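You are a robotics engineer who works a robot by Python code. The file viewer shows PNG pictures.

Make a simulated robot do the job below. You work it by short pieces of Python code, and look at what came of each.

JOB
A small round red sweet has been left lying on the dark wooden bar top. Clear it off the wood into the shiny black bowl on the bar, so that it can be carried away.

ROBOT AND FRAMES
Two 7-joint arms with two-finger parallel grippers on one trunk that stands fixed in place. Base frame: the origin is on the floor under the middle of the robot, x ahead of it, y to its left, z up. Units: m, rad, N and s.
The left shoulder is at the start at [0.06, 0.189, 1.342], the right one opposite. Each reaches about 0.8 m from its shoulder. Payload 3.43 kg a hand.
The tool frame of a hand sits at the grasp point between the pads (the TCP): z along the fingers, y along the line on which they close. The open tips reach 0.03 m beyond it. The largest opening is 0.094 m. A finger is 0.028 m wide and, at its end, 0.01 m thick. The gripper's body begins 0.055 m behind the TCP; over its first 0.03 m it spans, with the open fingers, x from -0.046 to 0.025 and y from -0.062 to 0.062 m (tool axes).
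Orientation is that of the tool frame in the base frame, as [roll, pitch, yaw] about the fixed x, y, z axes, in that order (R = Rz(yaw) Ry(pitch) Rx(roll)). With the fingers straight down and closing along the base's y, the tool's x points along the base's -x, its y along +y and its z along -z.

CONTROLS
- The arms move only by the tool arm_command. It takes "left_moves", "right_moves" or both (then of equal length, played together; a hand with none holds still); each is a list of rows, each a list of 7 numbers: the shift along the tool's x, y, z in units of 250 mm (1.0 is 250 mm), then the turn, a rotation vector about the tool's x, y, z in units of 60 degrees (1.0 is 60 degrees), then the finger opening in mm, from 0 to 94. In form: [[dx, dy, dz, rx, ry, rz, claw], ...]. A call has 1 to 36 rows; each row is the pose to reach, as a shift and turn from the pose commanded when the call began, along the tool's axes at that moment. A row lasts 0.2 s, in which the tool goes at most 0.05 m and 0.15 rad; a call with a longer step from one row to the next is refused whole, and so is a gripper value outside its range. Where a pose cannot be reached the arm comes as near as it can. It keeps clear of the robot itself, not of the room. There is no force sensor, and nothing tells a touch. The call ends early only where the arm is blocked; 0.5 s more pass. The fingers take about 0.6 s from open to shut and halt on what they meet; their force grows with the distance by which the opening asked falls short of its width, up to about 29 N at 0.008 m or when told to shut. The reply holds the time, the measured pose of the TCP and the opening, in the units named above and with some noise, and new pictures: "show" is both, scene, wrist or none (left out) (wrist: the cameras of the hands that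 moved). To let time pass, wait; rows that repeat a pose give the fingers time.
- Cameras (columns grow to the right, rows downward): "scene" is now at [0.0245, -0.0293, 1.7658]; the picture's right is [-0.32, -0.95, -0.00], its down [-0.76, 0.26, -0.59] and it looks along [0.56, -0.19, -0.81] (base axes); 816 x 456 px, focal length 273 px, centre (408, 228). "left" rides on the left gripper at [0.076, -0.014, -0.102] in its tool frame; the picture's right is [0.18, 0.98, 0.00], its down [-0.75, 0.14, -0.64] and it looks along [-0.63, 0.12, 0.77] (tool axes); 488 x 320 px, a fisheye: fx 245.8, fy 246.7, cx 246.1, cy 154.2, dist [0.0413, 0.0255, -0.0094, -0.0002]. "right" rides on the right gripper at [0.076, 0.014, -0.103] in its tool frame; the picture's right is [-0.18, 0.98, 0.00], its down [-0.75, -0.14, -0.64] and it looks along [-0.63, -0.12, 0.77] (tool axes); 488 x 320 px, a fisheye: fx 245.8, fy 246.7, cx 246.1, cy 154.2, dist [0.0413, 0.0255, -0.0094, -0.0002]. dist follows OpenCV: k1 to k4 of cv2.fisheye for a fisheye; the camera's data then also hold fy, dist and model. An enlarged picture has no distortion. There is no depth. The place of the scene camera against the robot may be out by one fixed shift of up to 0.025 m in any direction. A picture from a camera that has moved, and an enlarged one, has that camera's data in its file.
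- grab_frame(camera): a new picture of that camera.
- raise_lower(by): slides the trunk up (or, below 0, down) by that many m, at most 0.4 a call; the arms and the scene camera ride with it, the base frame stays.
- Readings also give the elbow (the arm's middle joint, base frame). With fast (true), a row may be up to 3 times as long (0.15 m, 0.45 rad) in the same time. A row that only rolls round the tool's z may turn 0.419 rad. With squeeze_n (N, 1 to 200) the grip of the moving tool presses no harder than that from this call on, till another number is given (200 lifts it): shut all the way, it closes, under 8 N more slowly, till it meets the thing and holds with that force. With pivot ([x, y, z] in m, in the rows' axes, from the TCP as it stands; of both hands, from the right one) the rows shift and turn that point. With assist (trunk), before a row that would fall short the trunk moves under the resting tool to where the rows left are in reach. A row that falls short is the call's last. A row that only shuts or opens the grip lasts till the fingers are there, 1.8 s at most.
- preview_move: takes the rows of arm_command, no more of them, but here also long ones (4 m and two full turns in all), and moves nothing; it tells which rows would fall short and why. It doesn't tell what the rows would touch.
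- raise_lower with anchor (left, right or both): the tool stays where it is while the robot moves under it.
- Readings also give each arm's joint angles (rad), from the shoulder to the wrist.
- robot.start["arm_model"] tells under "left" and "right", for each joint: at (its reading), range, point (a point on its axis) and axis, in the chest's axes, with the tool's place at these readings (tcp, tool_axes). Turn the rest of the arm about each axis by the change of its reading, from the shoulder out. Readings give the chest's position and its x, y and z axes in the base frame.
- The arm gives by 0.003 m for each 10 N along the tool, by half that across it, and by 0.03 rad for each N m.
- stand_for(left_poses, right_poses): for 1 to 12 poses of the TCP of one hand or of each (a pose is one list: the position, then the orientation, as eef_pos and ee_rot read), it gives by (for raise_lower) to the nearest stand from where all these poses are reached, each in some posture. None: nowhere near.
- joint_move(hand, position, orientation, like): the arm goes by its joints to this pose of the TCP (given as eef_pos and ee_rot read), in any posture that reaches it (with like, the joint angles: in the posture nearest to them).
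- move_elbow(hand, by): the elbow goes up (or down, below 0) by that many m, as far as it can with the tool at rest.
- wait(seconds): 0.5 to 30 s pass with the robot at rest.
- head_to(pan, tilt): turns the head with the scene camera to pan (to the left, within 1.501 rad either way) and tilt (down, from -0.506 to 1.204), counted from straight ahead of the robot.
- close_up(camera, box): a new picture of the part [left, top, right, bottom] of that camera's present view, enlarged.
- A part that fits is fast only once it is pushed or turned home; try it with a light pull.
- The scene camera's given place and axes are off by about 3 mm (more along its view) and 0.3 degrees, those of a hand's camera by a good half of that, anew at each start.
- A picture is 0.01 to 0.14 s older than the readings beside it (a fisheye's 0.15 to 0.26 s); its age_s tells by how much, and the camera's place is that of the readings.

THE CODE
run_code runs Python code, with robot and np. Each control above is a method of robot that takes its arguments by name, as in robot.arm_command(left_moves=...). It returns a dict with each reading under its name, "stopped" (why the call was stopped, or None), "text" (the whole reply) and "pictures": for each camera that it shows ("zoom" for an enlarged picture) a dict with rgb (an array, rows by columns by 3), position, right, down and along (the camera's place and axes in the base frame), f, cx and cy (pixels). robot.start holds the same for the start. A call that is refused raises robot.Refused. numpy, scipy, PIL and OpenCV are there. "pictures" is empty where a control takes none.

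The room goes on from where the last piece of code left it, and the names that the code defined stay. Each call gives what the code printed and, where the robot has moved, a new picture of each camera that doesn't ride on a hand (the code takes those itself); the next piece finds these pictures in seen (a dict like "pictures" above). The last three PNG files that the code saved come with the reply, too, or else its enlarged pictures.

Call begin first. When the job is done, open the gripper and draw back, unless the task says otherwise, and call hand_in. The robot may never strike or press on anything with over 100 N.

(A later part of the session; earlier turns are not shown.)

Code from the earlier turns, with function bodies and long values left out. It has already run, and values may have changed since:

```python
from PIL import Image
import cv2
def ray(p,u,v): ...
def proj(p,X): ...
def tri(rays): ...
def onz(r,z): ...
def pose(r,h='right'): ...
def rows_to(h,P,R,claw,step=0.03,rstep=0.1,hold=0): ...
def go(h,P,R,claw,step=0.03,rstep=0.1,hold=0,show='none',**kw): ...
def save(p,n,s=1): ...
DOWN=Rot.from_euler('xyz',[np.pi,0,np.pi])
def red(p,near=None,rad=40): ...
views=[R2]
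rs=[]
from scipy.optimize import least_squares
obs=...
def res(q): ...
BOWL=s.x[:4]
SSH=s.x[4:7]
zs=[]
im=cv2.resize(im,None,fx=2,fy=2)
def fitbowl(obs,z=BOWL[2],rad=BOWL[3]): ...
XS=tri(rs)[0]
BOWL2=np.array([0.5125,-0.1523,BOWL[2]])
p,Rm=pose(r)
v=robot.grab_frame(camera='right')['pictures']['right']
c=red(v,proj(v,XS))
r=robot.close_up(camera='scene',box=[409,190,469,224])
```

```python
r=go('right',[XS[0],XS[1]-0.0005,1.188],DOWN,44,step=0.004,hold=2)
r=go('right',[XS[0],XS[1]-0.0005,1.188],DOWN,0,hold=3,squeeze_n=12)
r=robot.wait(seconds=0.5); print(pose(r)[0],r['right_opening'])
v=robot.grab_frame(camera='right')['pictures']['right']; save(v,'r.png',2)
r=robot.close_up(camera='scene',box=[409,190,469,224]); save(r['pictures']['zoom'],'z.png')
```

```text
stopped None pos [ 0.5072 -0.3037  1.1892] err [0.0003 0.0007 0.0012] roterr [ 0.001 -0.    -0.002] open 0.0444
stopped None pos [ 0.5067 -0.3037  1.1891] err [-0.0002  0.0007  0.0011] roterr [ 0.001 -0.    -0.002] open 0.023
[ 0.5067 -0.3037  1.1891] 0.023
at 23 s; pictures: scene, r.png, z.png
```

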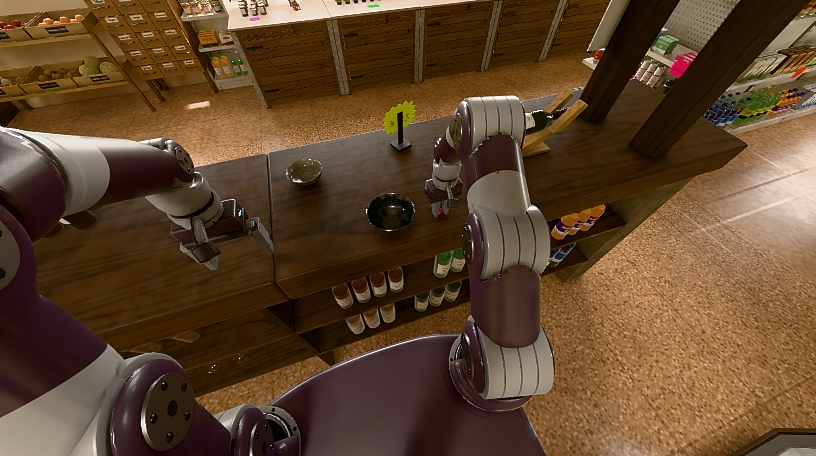

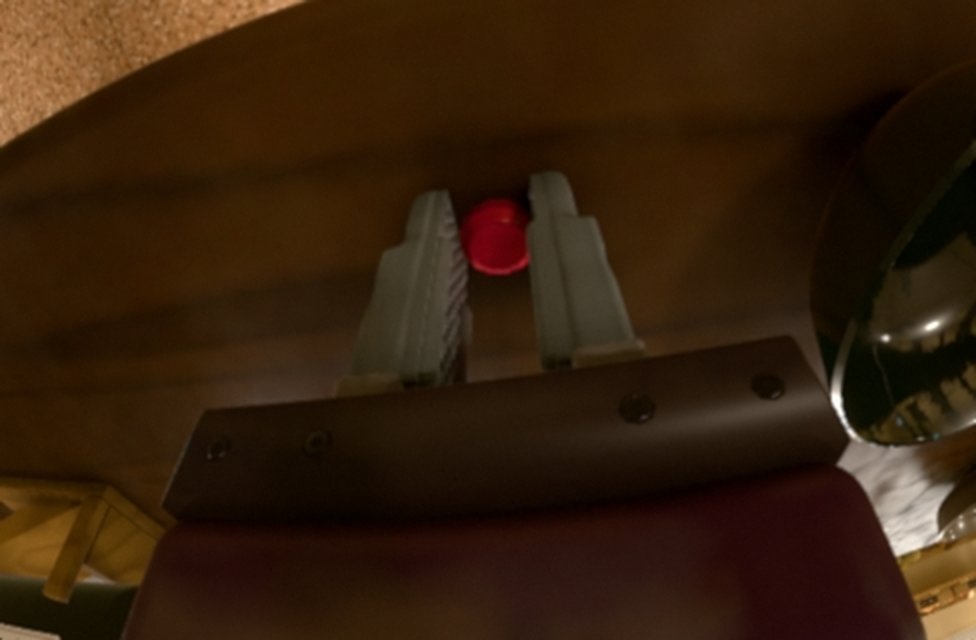

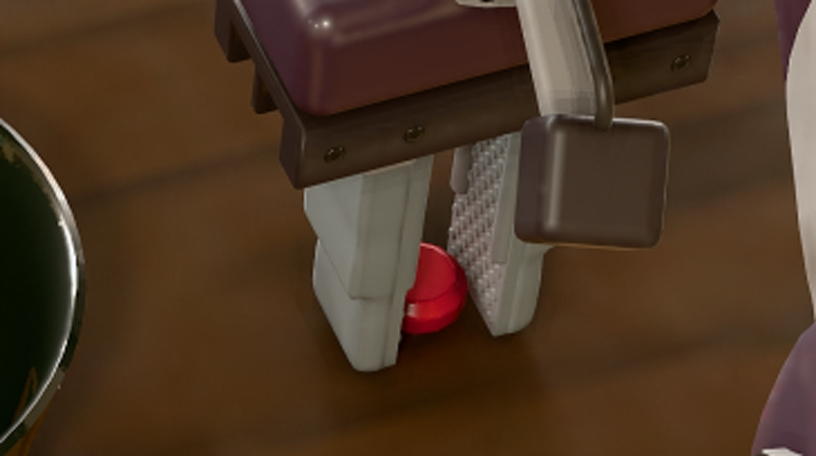

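```python
r=go('right',[XS[0],XS[1],1.28],DOWN,0,step=0.015,hold=1)
print(r['text'])
robot.wait(seconds=0.5)
v=robot.grab_frame(camera='right')['pictures']['right']
def overlay(v,C,n,s=2,sh=0):
    im=cv2.resize(v['rgb'].copy(),None,fx=s,fy=s)
    for a in np.linspace(0,2*np.pi,40):
        q=proj(v,C+BOWL[3]*np.array([np.cos(a),np.sin(a),0])-sh)*s+(s-1)/2
        cv2.circle(im,(int(q[0]),int(q[1])),2,(0,255,0),-1)
    Image.fromarray(im).save(n)
overlay(v,BOWL2,'r.png')
z=robot.close_up(camera='scene',box=[340,165,476,241])['pictures']['zoom']; overlay(z,BOWL2,'z.png',1,SSH)
for P in ([BOWL2[0],BOWL2[1],1.28],[BOWL2[0],BOWL2[1],1.20]):
    print(robot.preview_move(right_moves=rows_to('right',P,DOWN,0))['text'])
```

```text
stopped None pos [ 0.5066 -0.3054  1.2823] err [-0.0003 -0.0015  0.0023] roterr [ 0.001 -0.    -0.002] open 0.023
time_s: 25.2
left_eef_pos: [0.3955, 0.1876, 1.3777]
left_ee_rot: [-3.141, -0.002, 3.14]
left_opening: 0.0938
left_joint angles: [0.0, 0.227, -0.07, 2.054, 0.0, 0.929, 0.002]
left_elbow: [0.1543, 0.1899, 1.7166]
right_eef_pos: [0.5066, -0.3054, 1.2823]
right_ee_rot: [3.141, 0.0, 3.14]
right_opening: 0.023
right_joint angles: [0.257, 0.654, 0.065, 1.543, 0.0, 0.876, -0.257]
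right_elbow: [0.2833, -0.2464, 1.6361]
right joints allow a turn about the tool's z of: [3.142, -2.618]
trunk travel left (down, up): [-0.984, 0.006]
chest position: [0.0024, -0.001, 1.4112]
chest axes: [[1.0, 0.0, -0.0016], [0.0, 1.0, 0.0004], [0.0016, -0.0004, 1.0]]
head pan, tilt: [-0.328, 0.937]
every row is in reach
every row is in reach
at 26 s; pictures: scene, r.png, z.png
```

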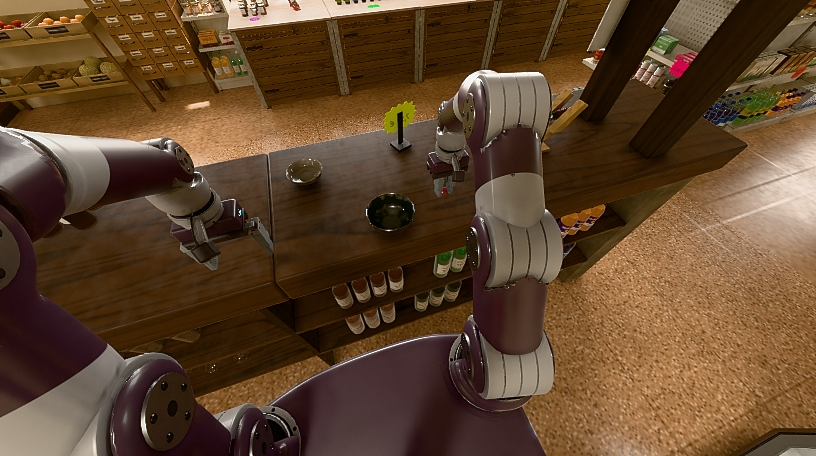

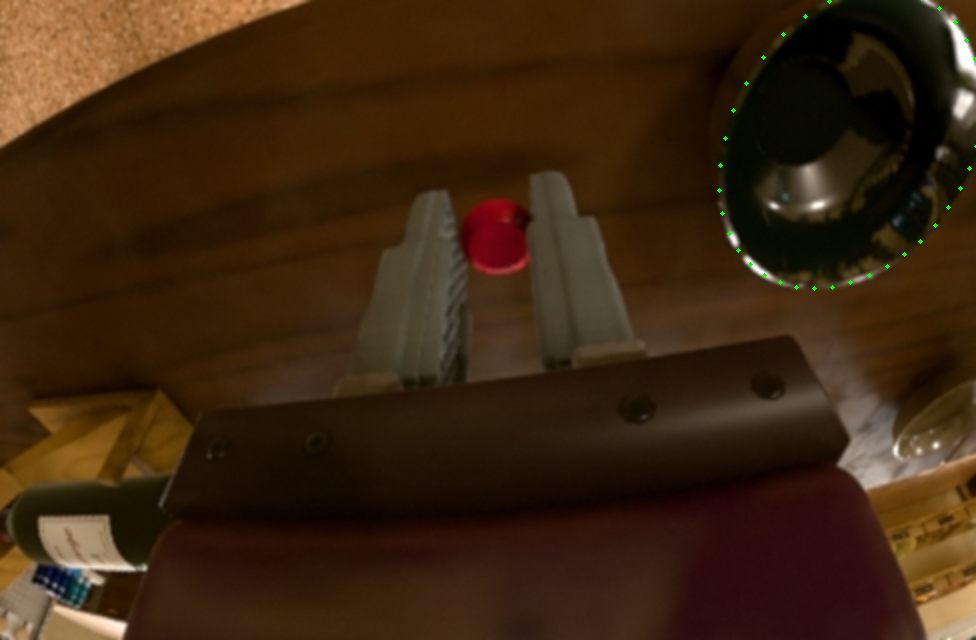

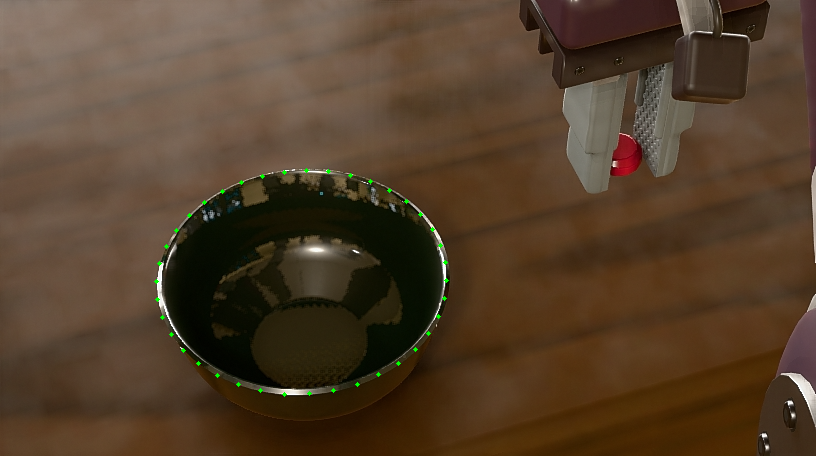

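```python
for uv,off in (((309,344),0),):
    o,d=ray(z,*uv); print(tri([(o+SSH,d),(BOWL2,np.array([0,0,1.]))]))
r=go('right',[BOWL2[0],BOWL2[1],1.28],DOWN,0,step=0.02,hold=1)
robot.wait(seconds=0.5)
v=robot.grab_frame(camera='right')['pictures']['right']; overlay(v,BOWL2,'r.png')
z=robot.close_up(camera='scene',box=[340,165,476,241])['pictures']['zoom']; overlay(z,BOWL2,'z.png',1,SSH)
```

```text
(array([ 0.51242319, -0.15262954,  1.16701578]), [0.00033837263304810426, 0.0003383726330481654])
stopped None pos [ 0.5129 -0.1529  1.2807] err [ 0.0004 -0.0006  0.0007] roterr [ 0.001 -0.    -0.002] open 0.023
at 29 s; pictures: scene, r.png, z.png
```

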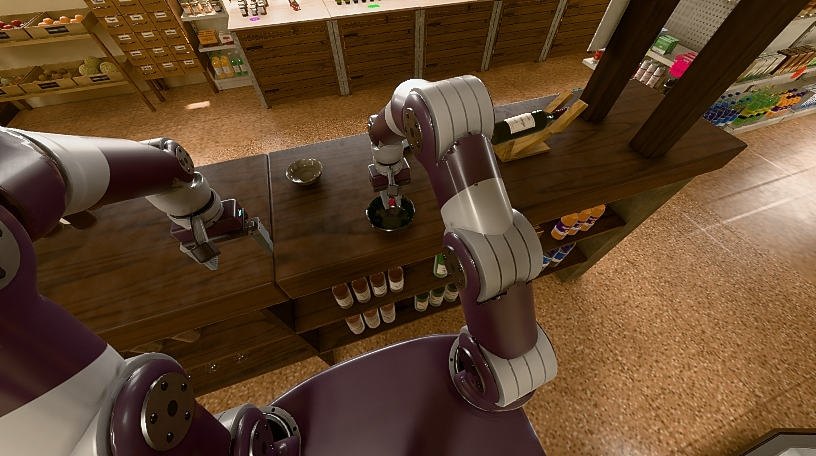

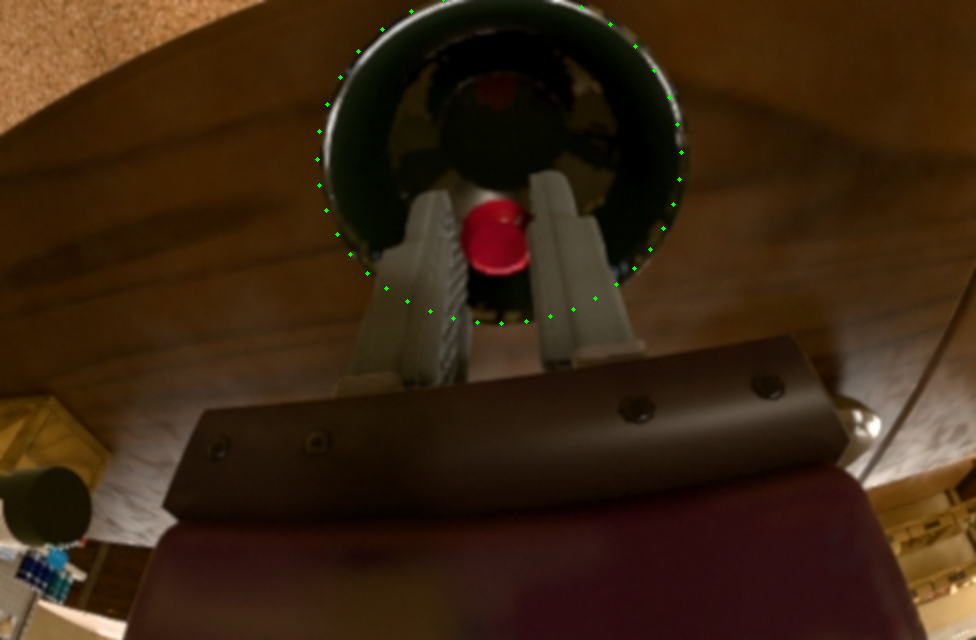

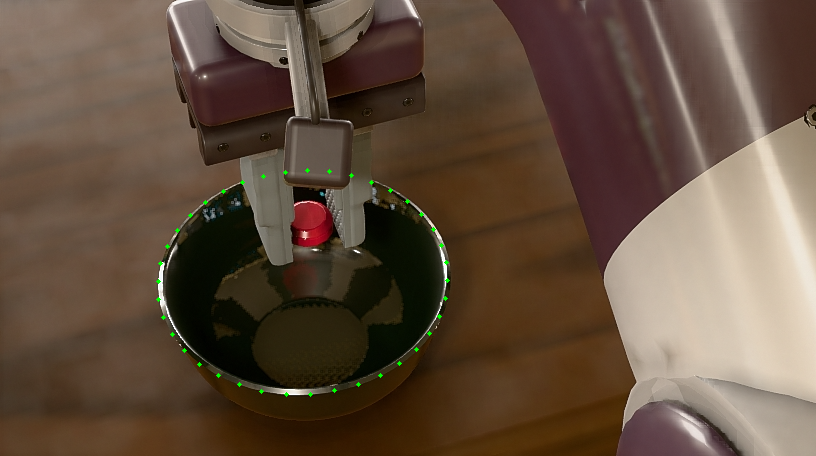

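```python
r=go('right',[BOWL2[0],BOWL2[1]+0.0005,1.215],DOWN,0,step=0.012)
r=go('right',[BOWL2[0],BOWL2[1]+0.0005,1.199],DOWN,0,step=0.005,hold=1)
robot.wait(seconds=0.5)
v=robot.grab_frame(camera='right')['pictures']['right']; overlay(v,BOWL2,'r.png')
z=robot.close_up(camera='scene',box=[340,165,476,241])['pictures']['zoom']; overlay(z,BOWL2,'z.png',1,SSH)
```

```text
stopped None pos [ 0.5131 -0.1518  1.2162] err [0.0006 0.     0.0012] roterr [ 0.001 -0.    -0.002] open 0.023
stopped None pos [ 0.5122 -0.1514  1.2006] err [-0.0003  0.0004  0.0016] roterr [ 0.001 -0.    -0.002] open 0.023
at 32 s; pictures: scene, r.png, z.png
```

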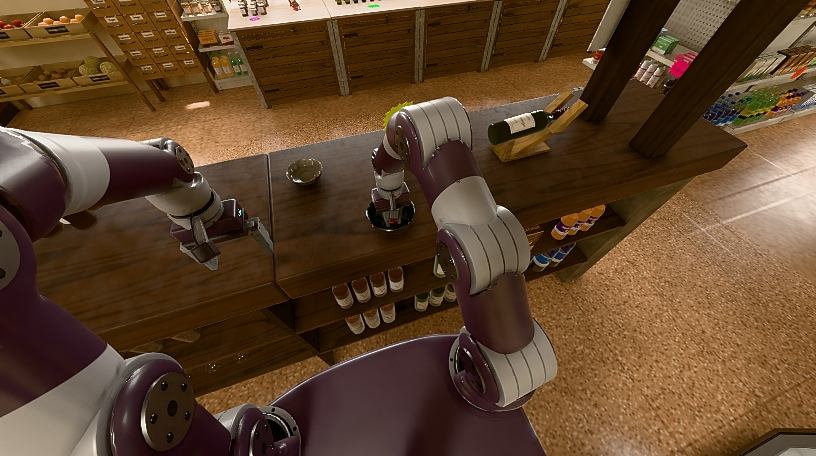

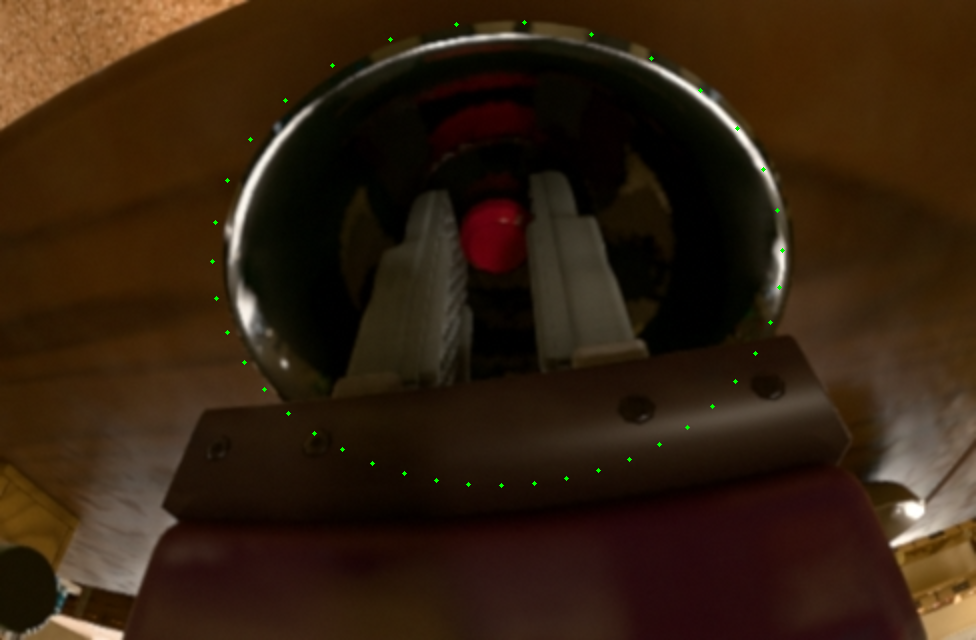

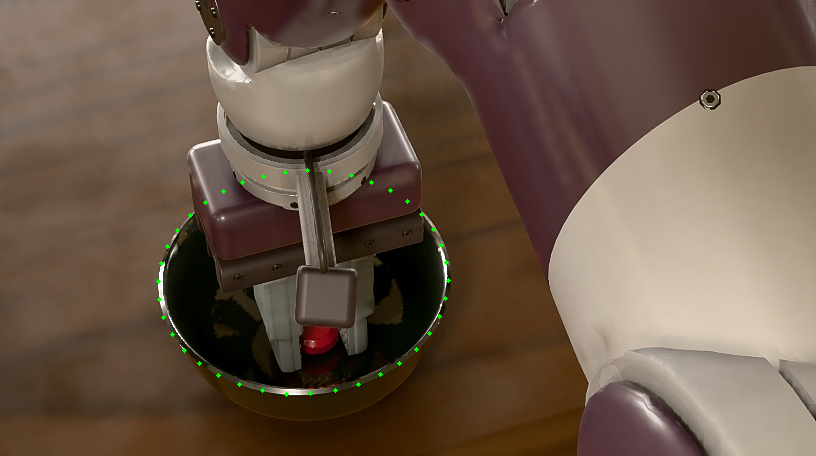

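```python
P=[BOWL2[0],BOWL2[1]+0.0005,1.198]
r=go('right',P,DOWN,0,hold=1)
r=go('right',P,DOWN,33,hold=4)
robot.wait(seconds=0.5)
r=go('right',[P[0],P[1],1.29],DOWN,33,step=0.015,hold=1)
robot.wait(seconds=0.5)
v=robot.grab_frame(camera='right')['pictures']['right']; save(v,'r.png',2)
P2=[0.33,-0.36,1.36]
t=robot.preview_move(right_moves=rows_to('right',P2,DOWN,94))['text'];print(t)
if 'every row' in t: r=go('right',P2,DOWN,94)
robot.wait(seconds=2)
z=robot.close_up(camera='scene',box=[340,165,476,241])['pictures']['zoom']; overlay(z,BOWL2,'z.png',1,SSH)
z2=robot.close_up(camera='scene',box=[240,70,640,294])['pictures']['zoom']; save(z2,'z2.png')
```

```text
stopped None pos [ 0.5117 -0.1518  1.1985] err [-0.0008  0.      0.0005] roterr [ 0.001 -0.    -0.002] open 0.023
stopped None pos [ 0.5122 -0.1514  1.1986] err [-0.0003  0.0004  0.0006] roterr [ 0.001 -0.    -0.002] open 0.0329
stopped None pos [ 0.5126 -0.1514  1.2905] err [0.0001 0.0004 0.0005] roterr [ 0.001 -0.    -0.002] open 0.0329
every row is in reach
stopped None pos [ 0.3296 -0.3574  1.3609] err [-0.0004  0.0026  0.0009] roterr [ 0.001  0.002 -0.002] open 0.0938
at 42 s; pictures: scene, r.png, z.png, z2.png
```

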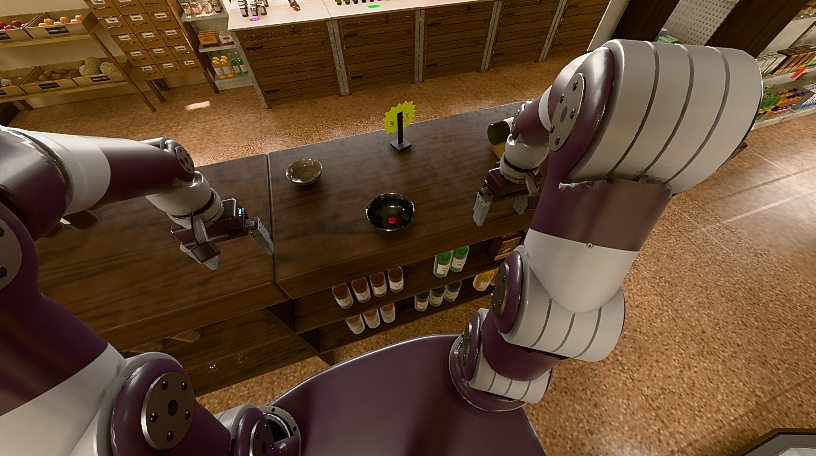

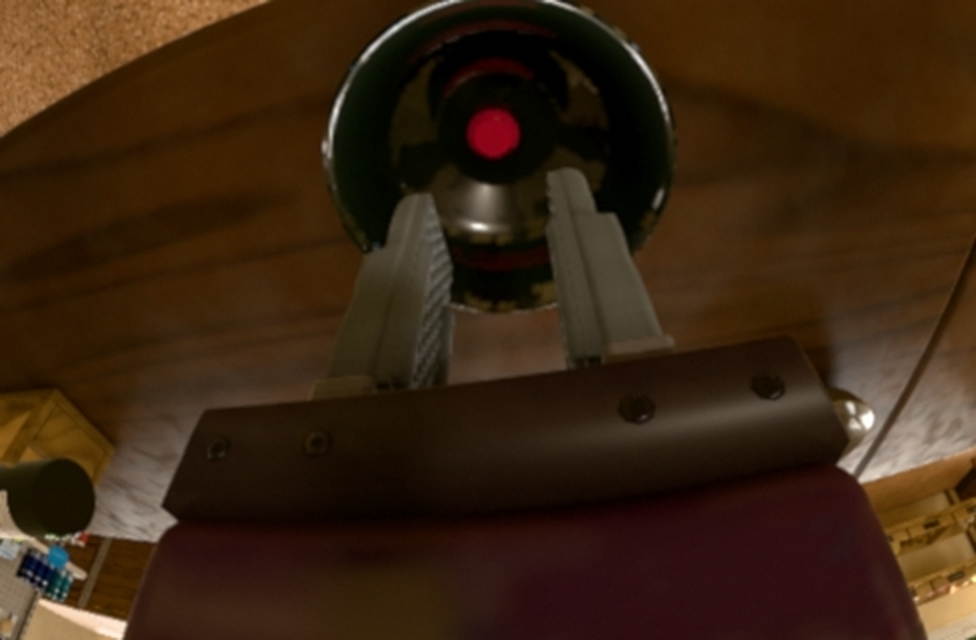

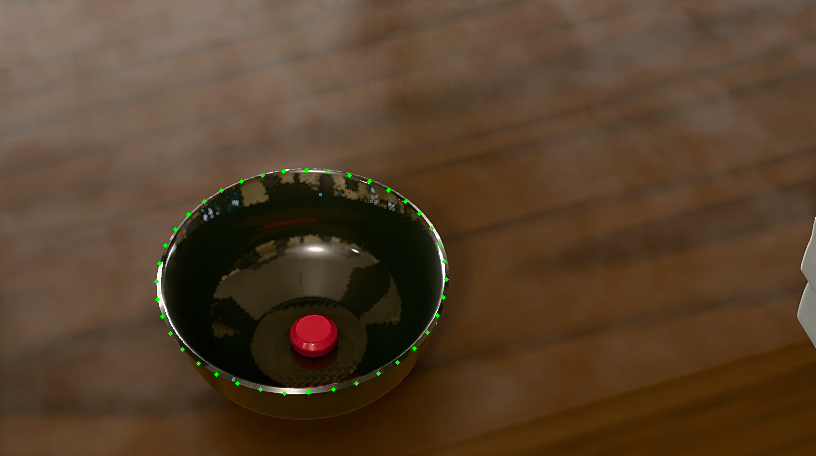

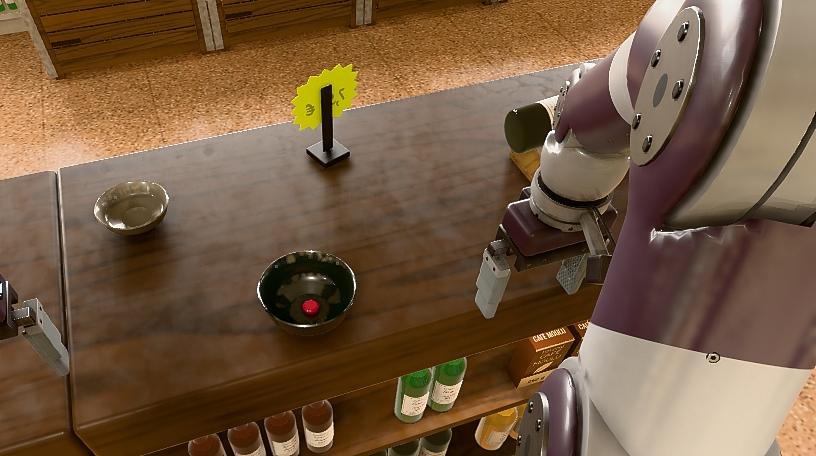

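Request:
hand_in()

```text
Handed in.
```

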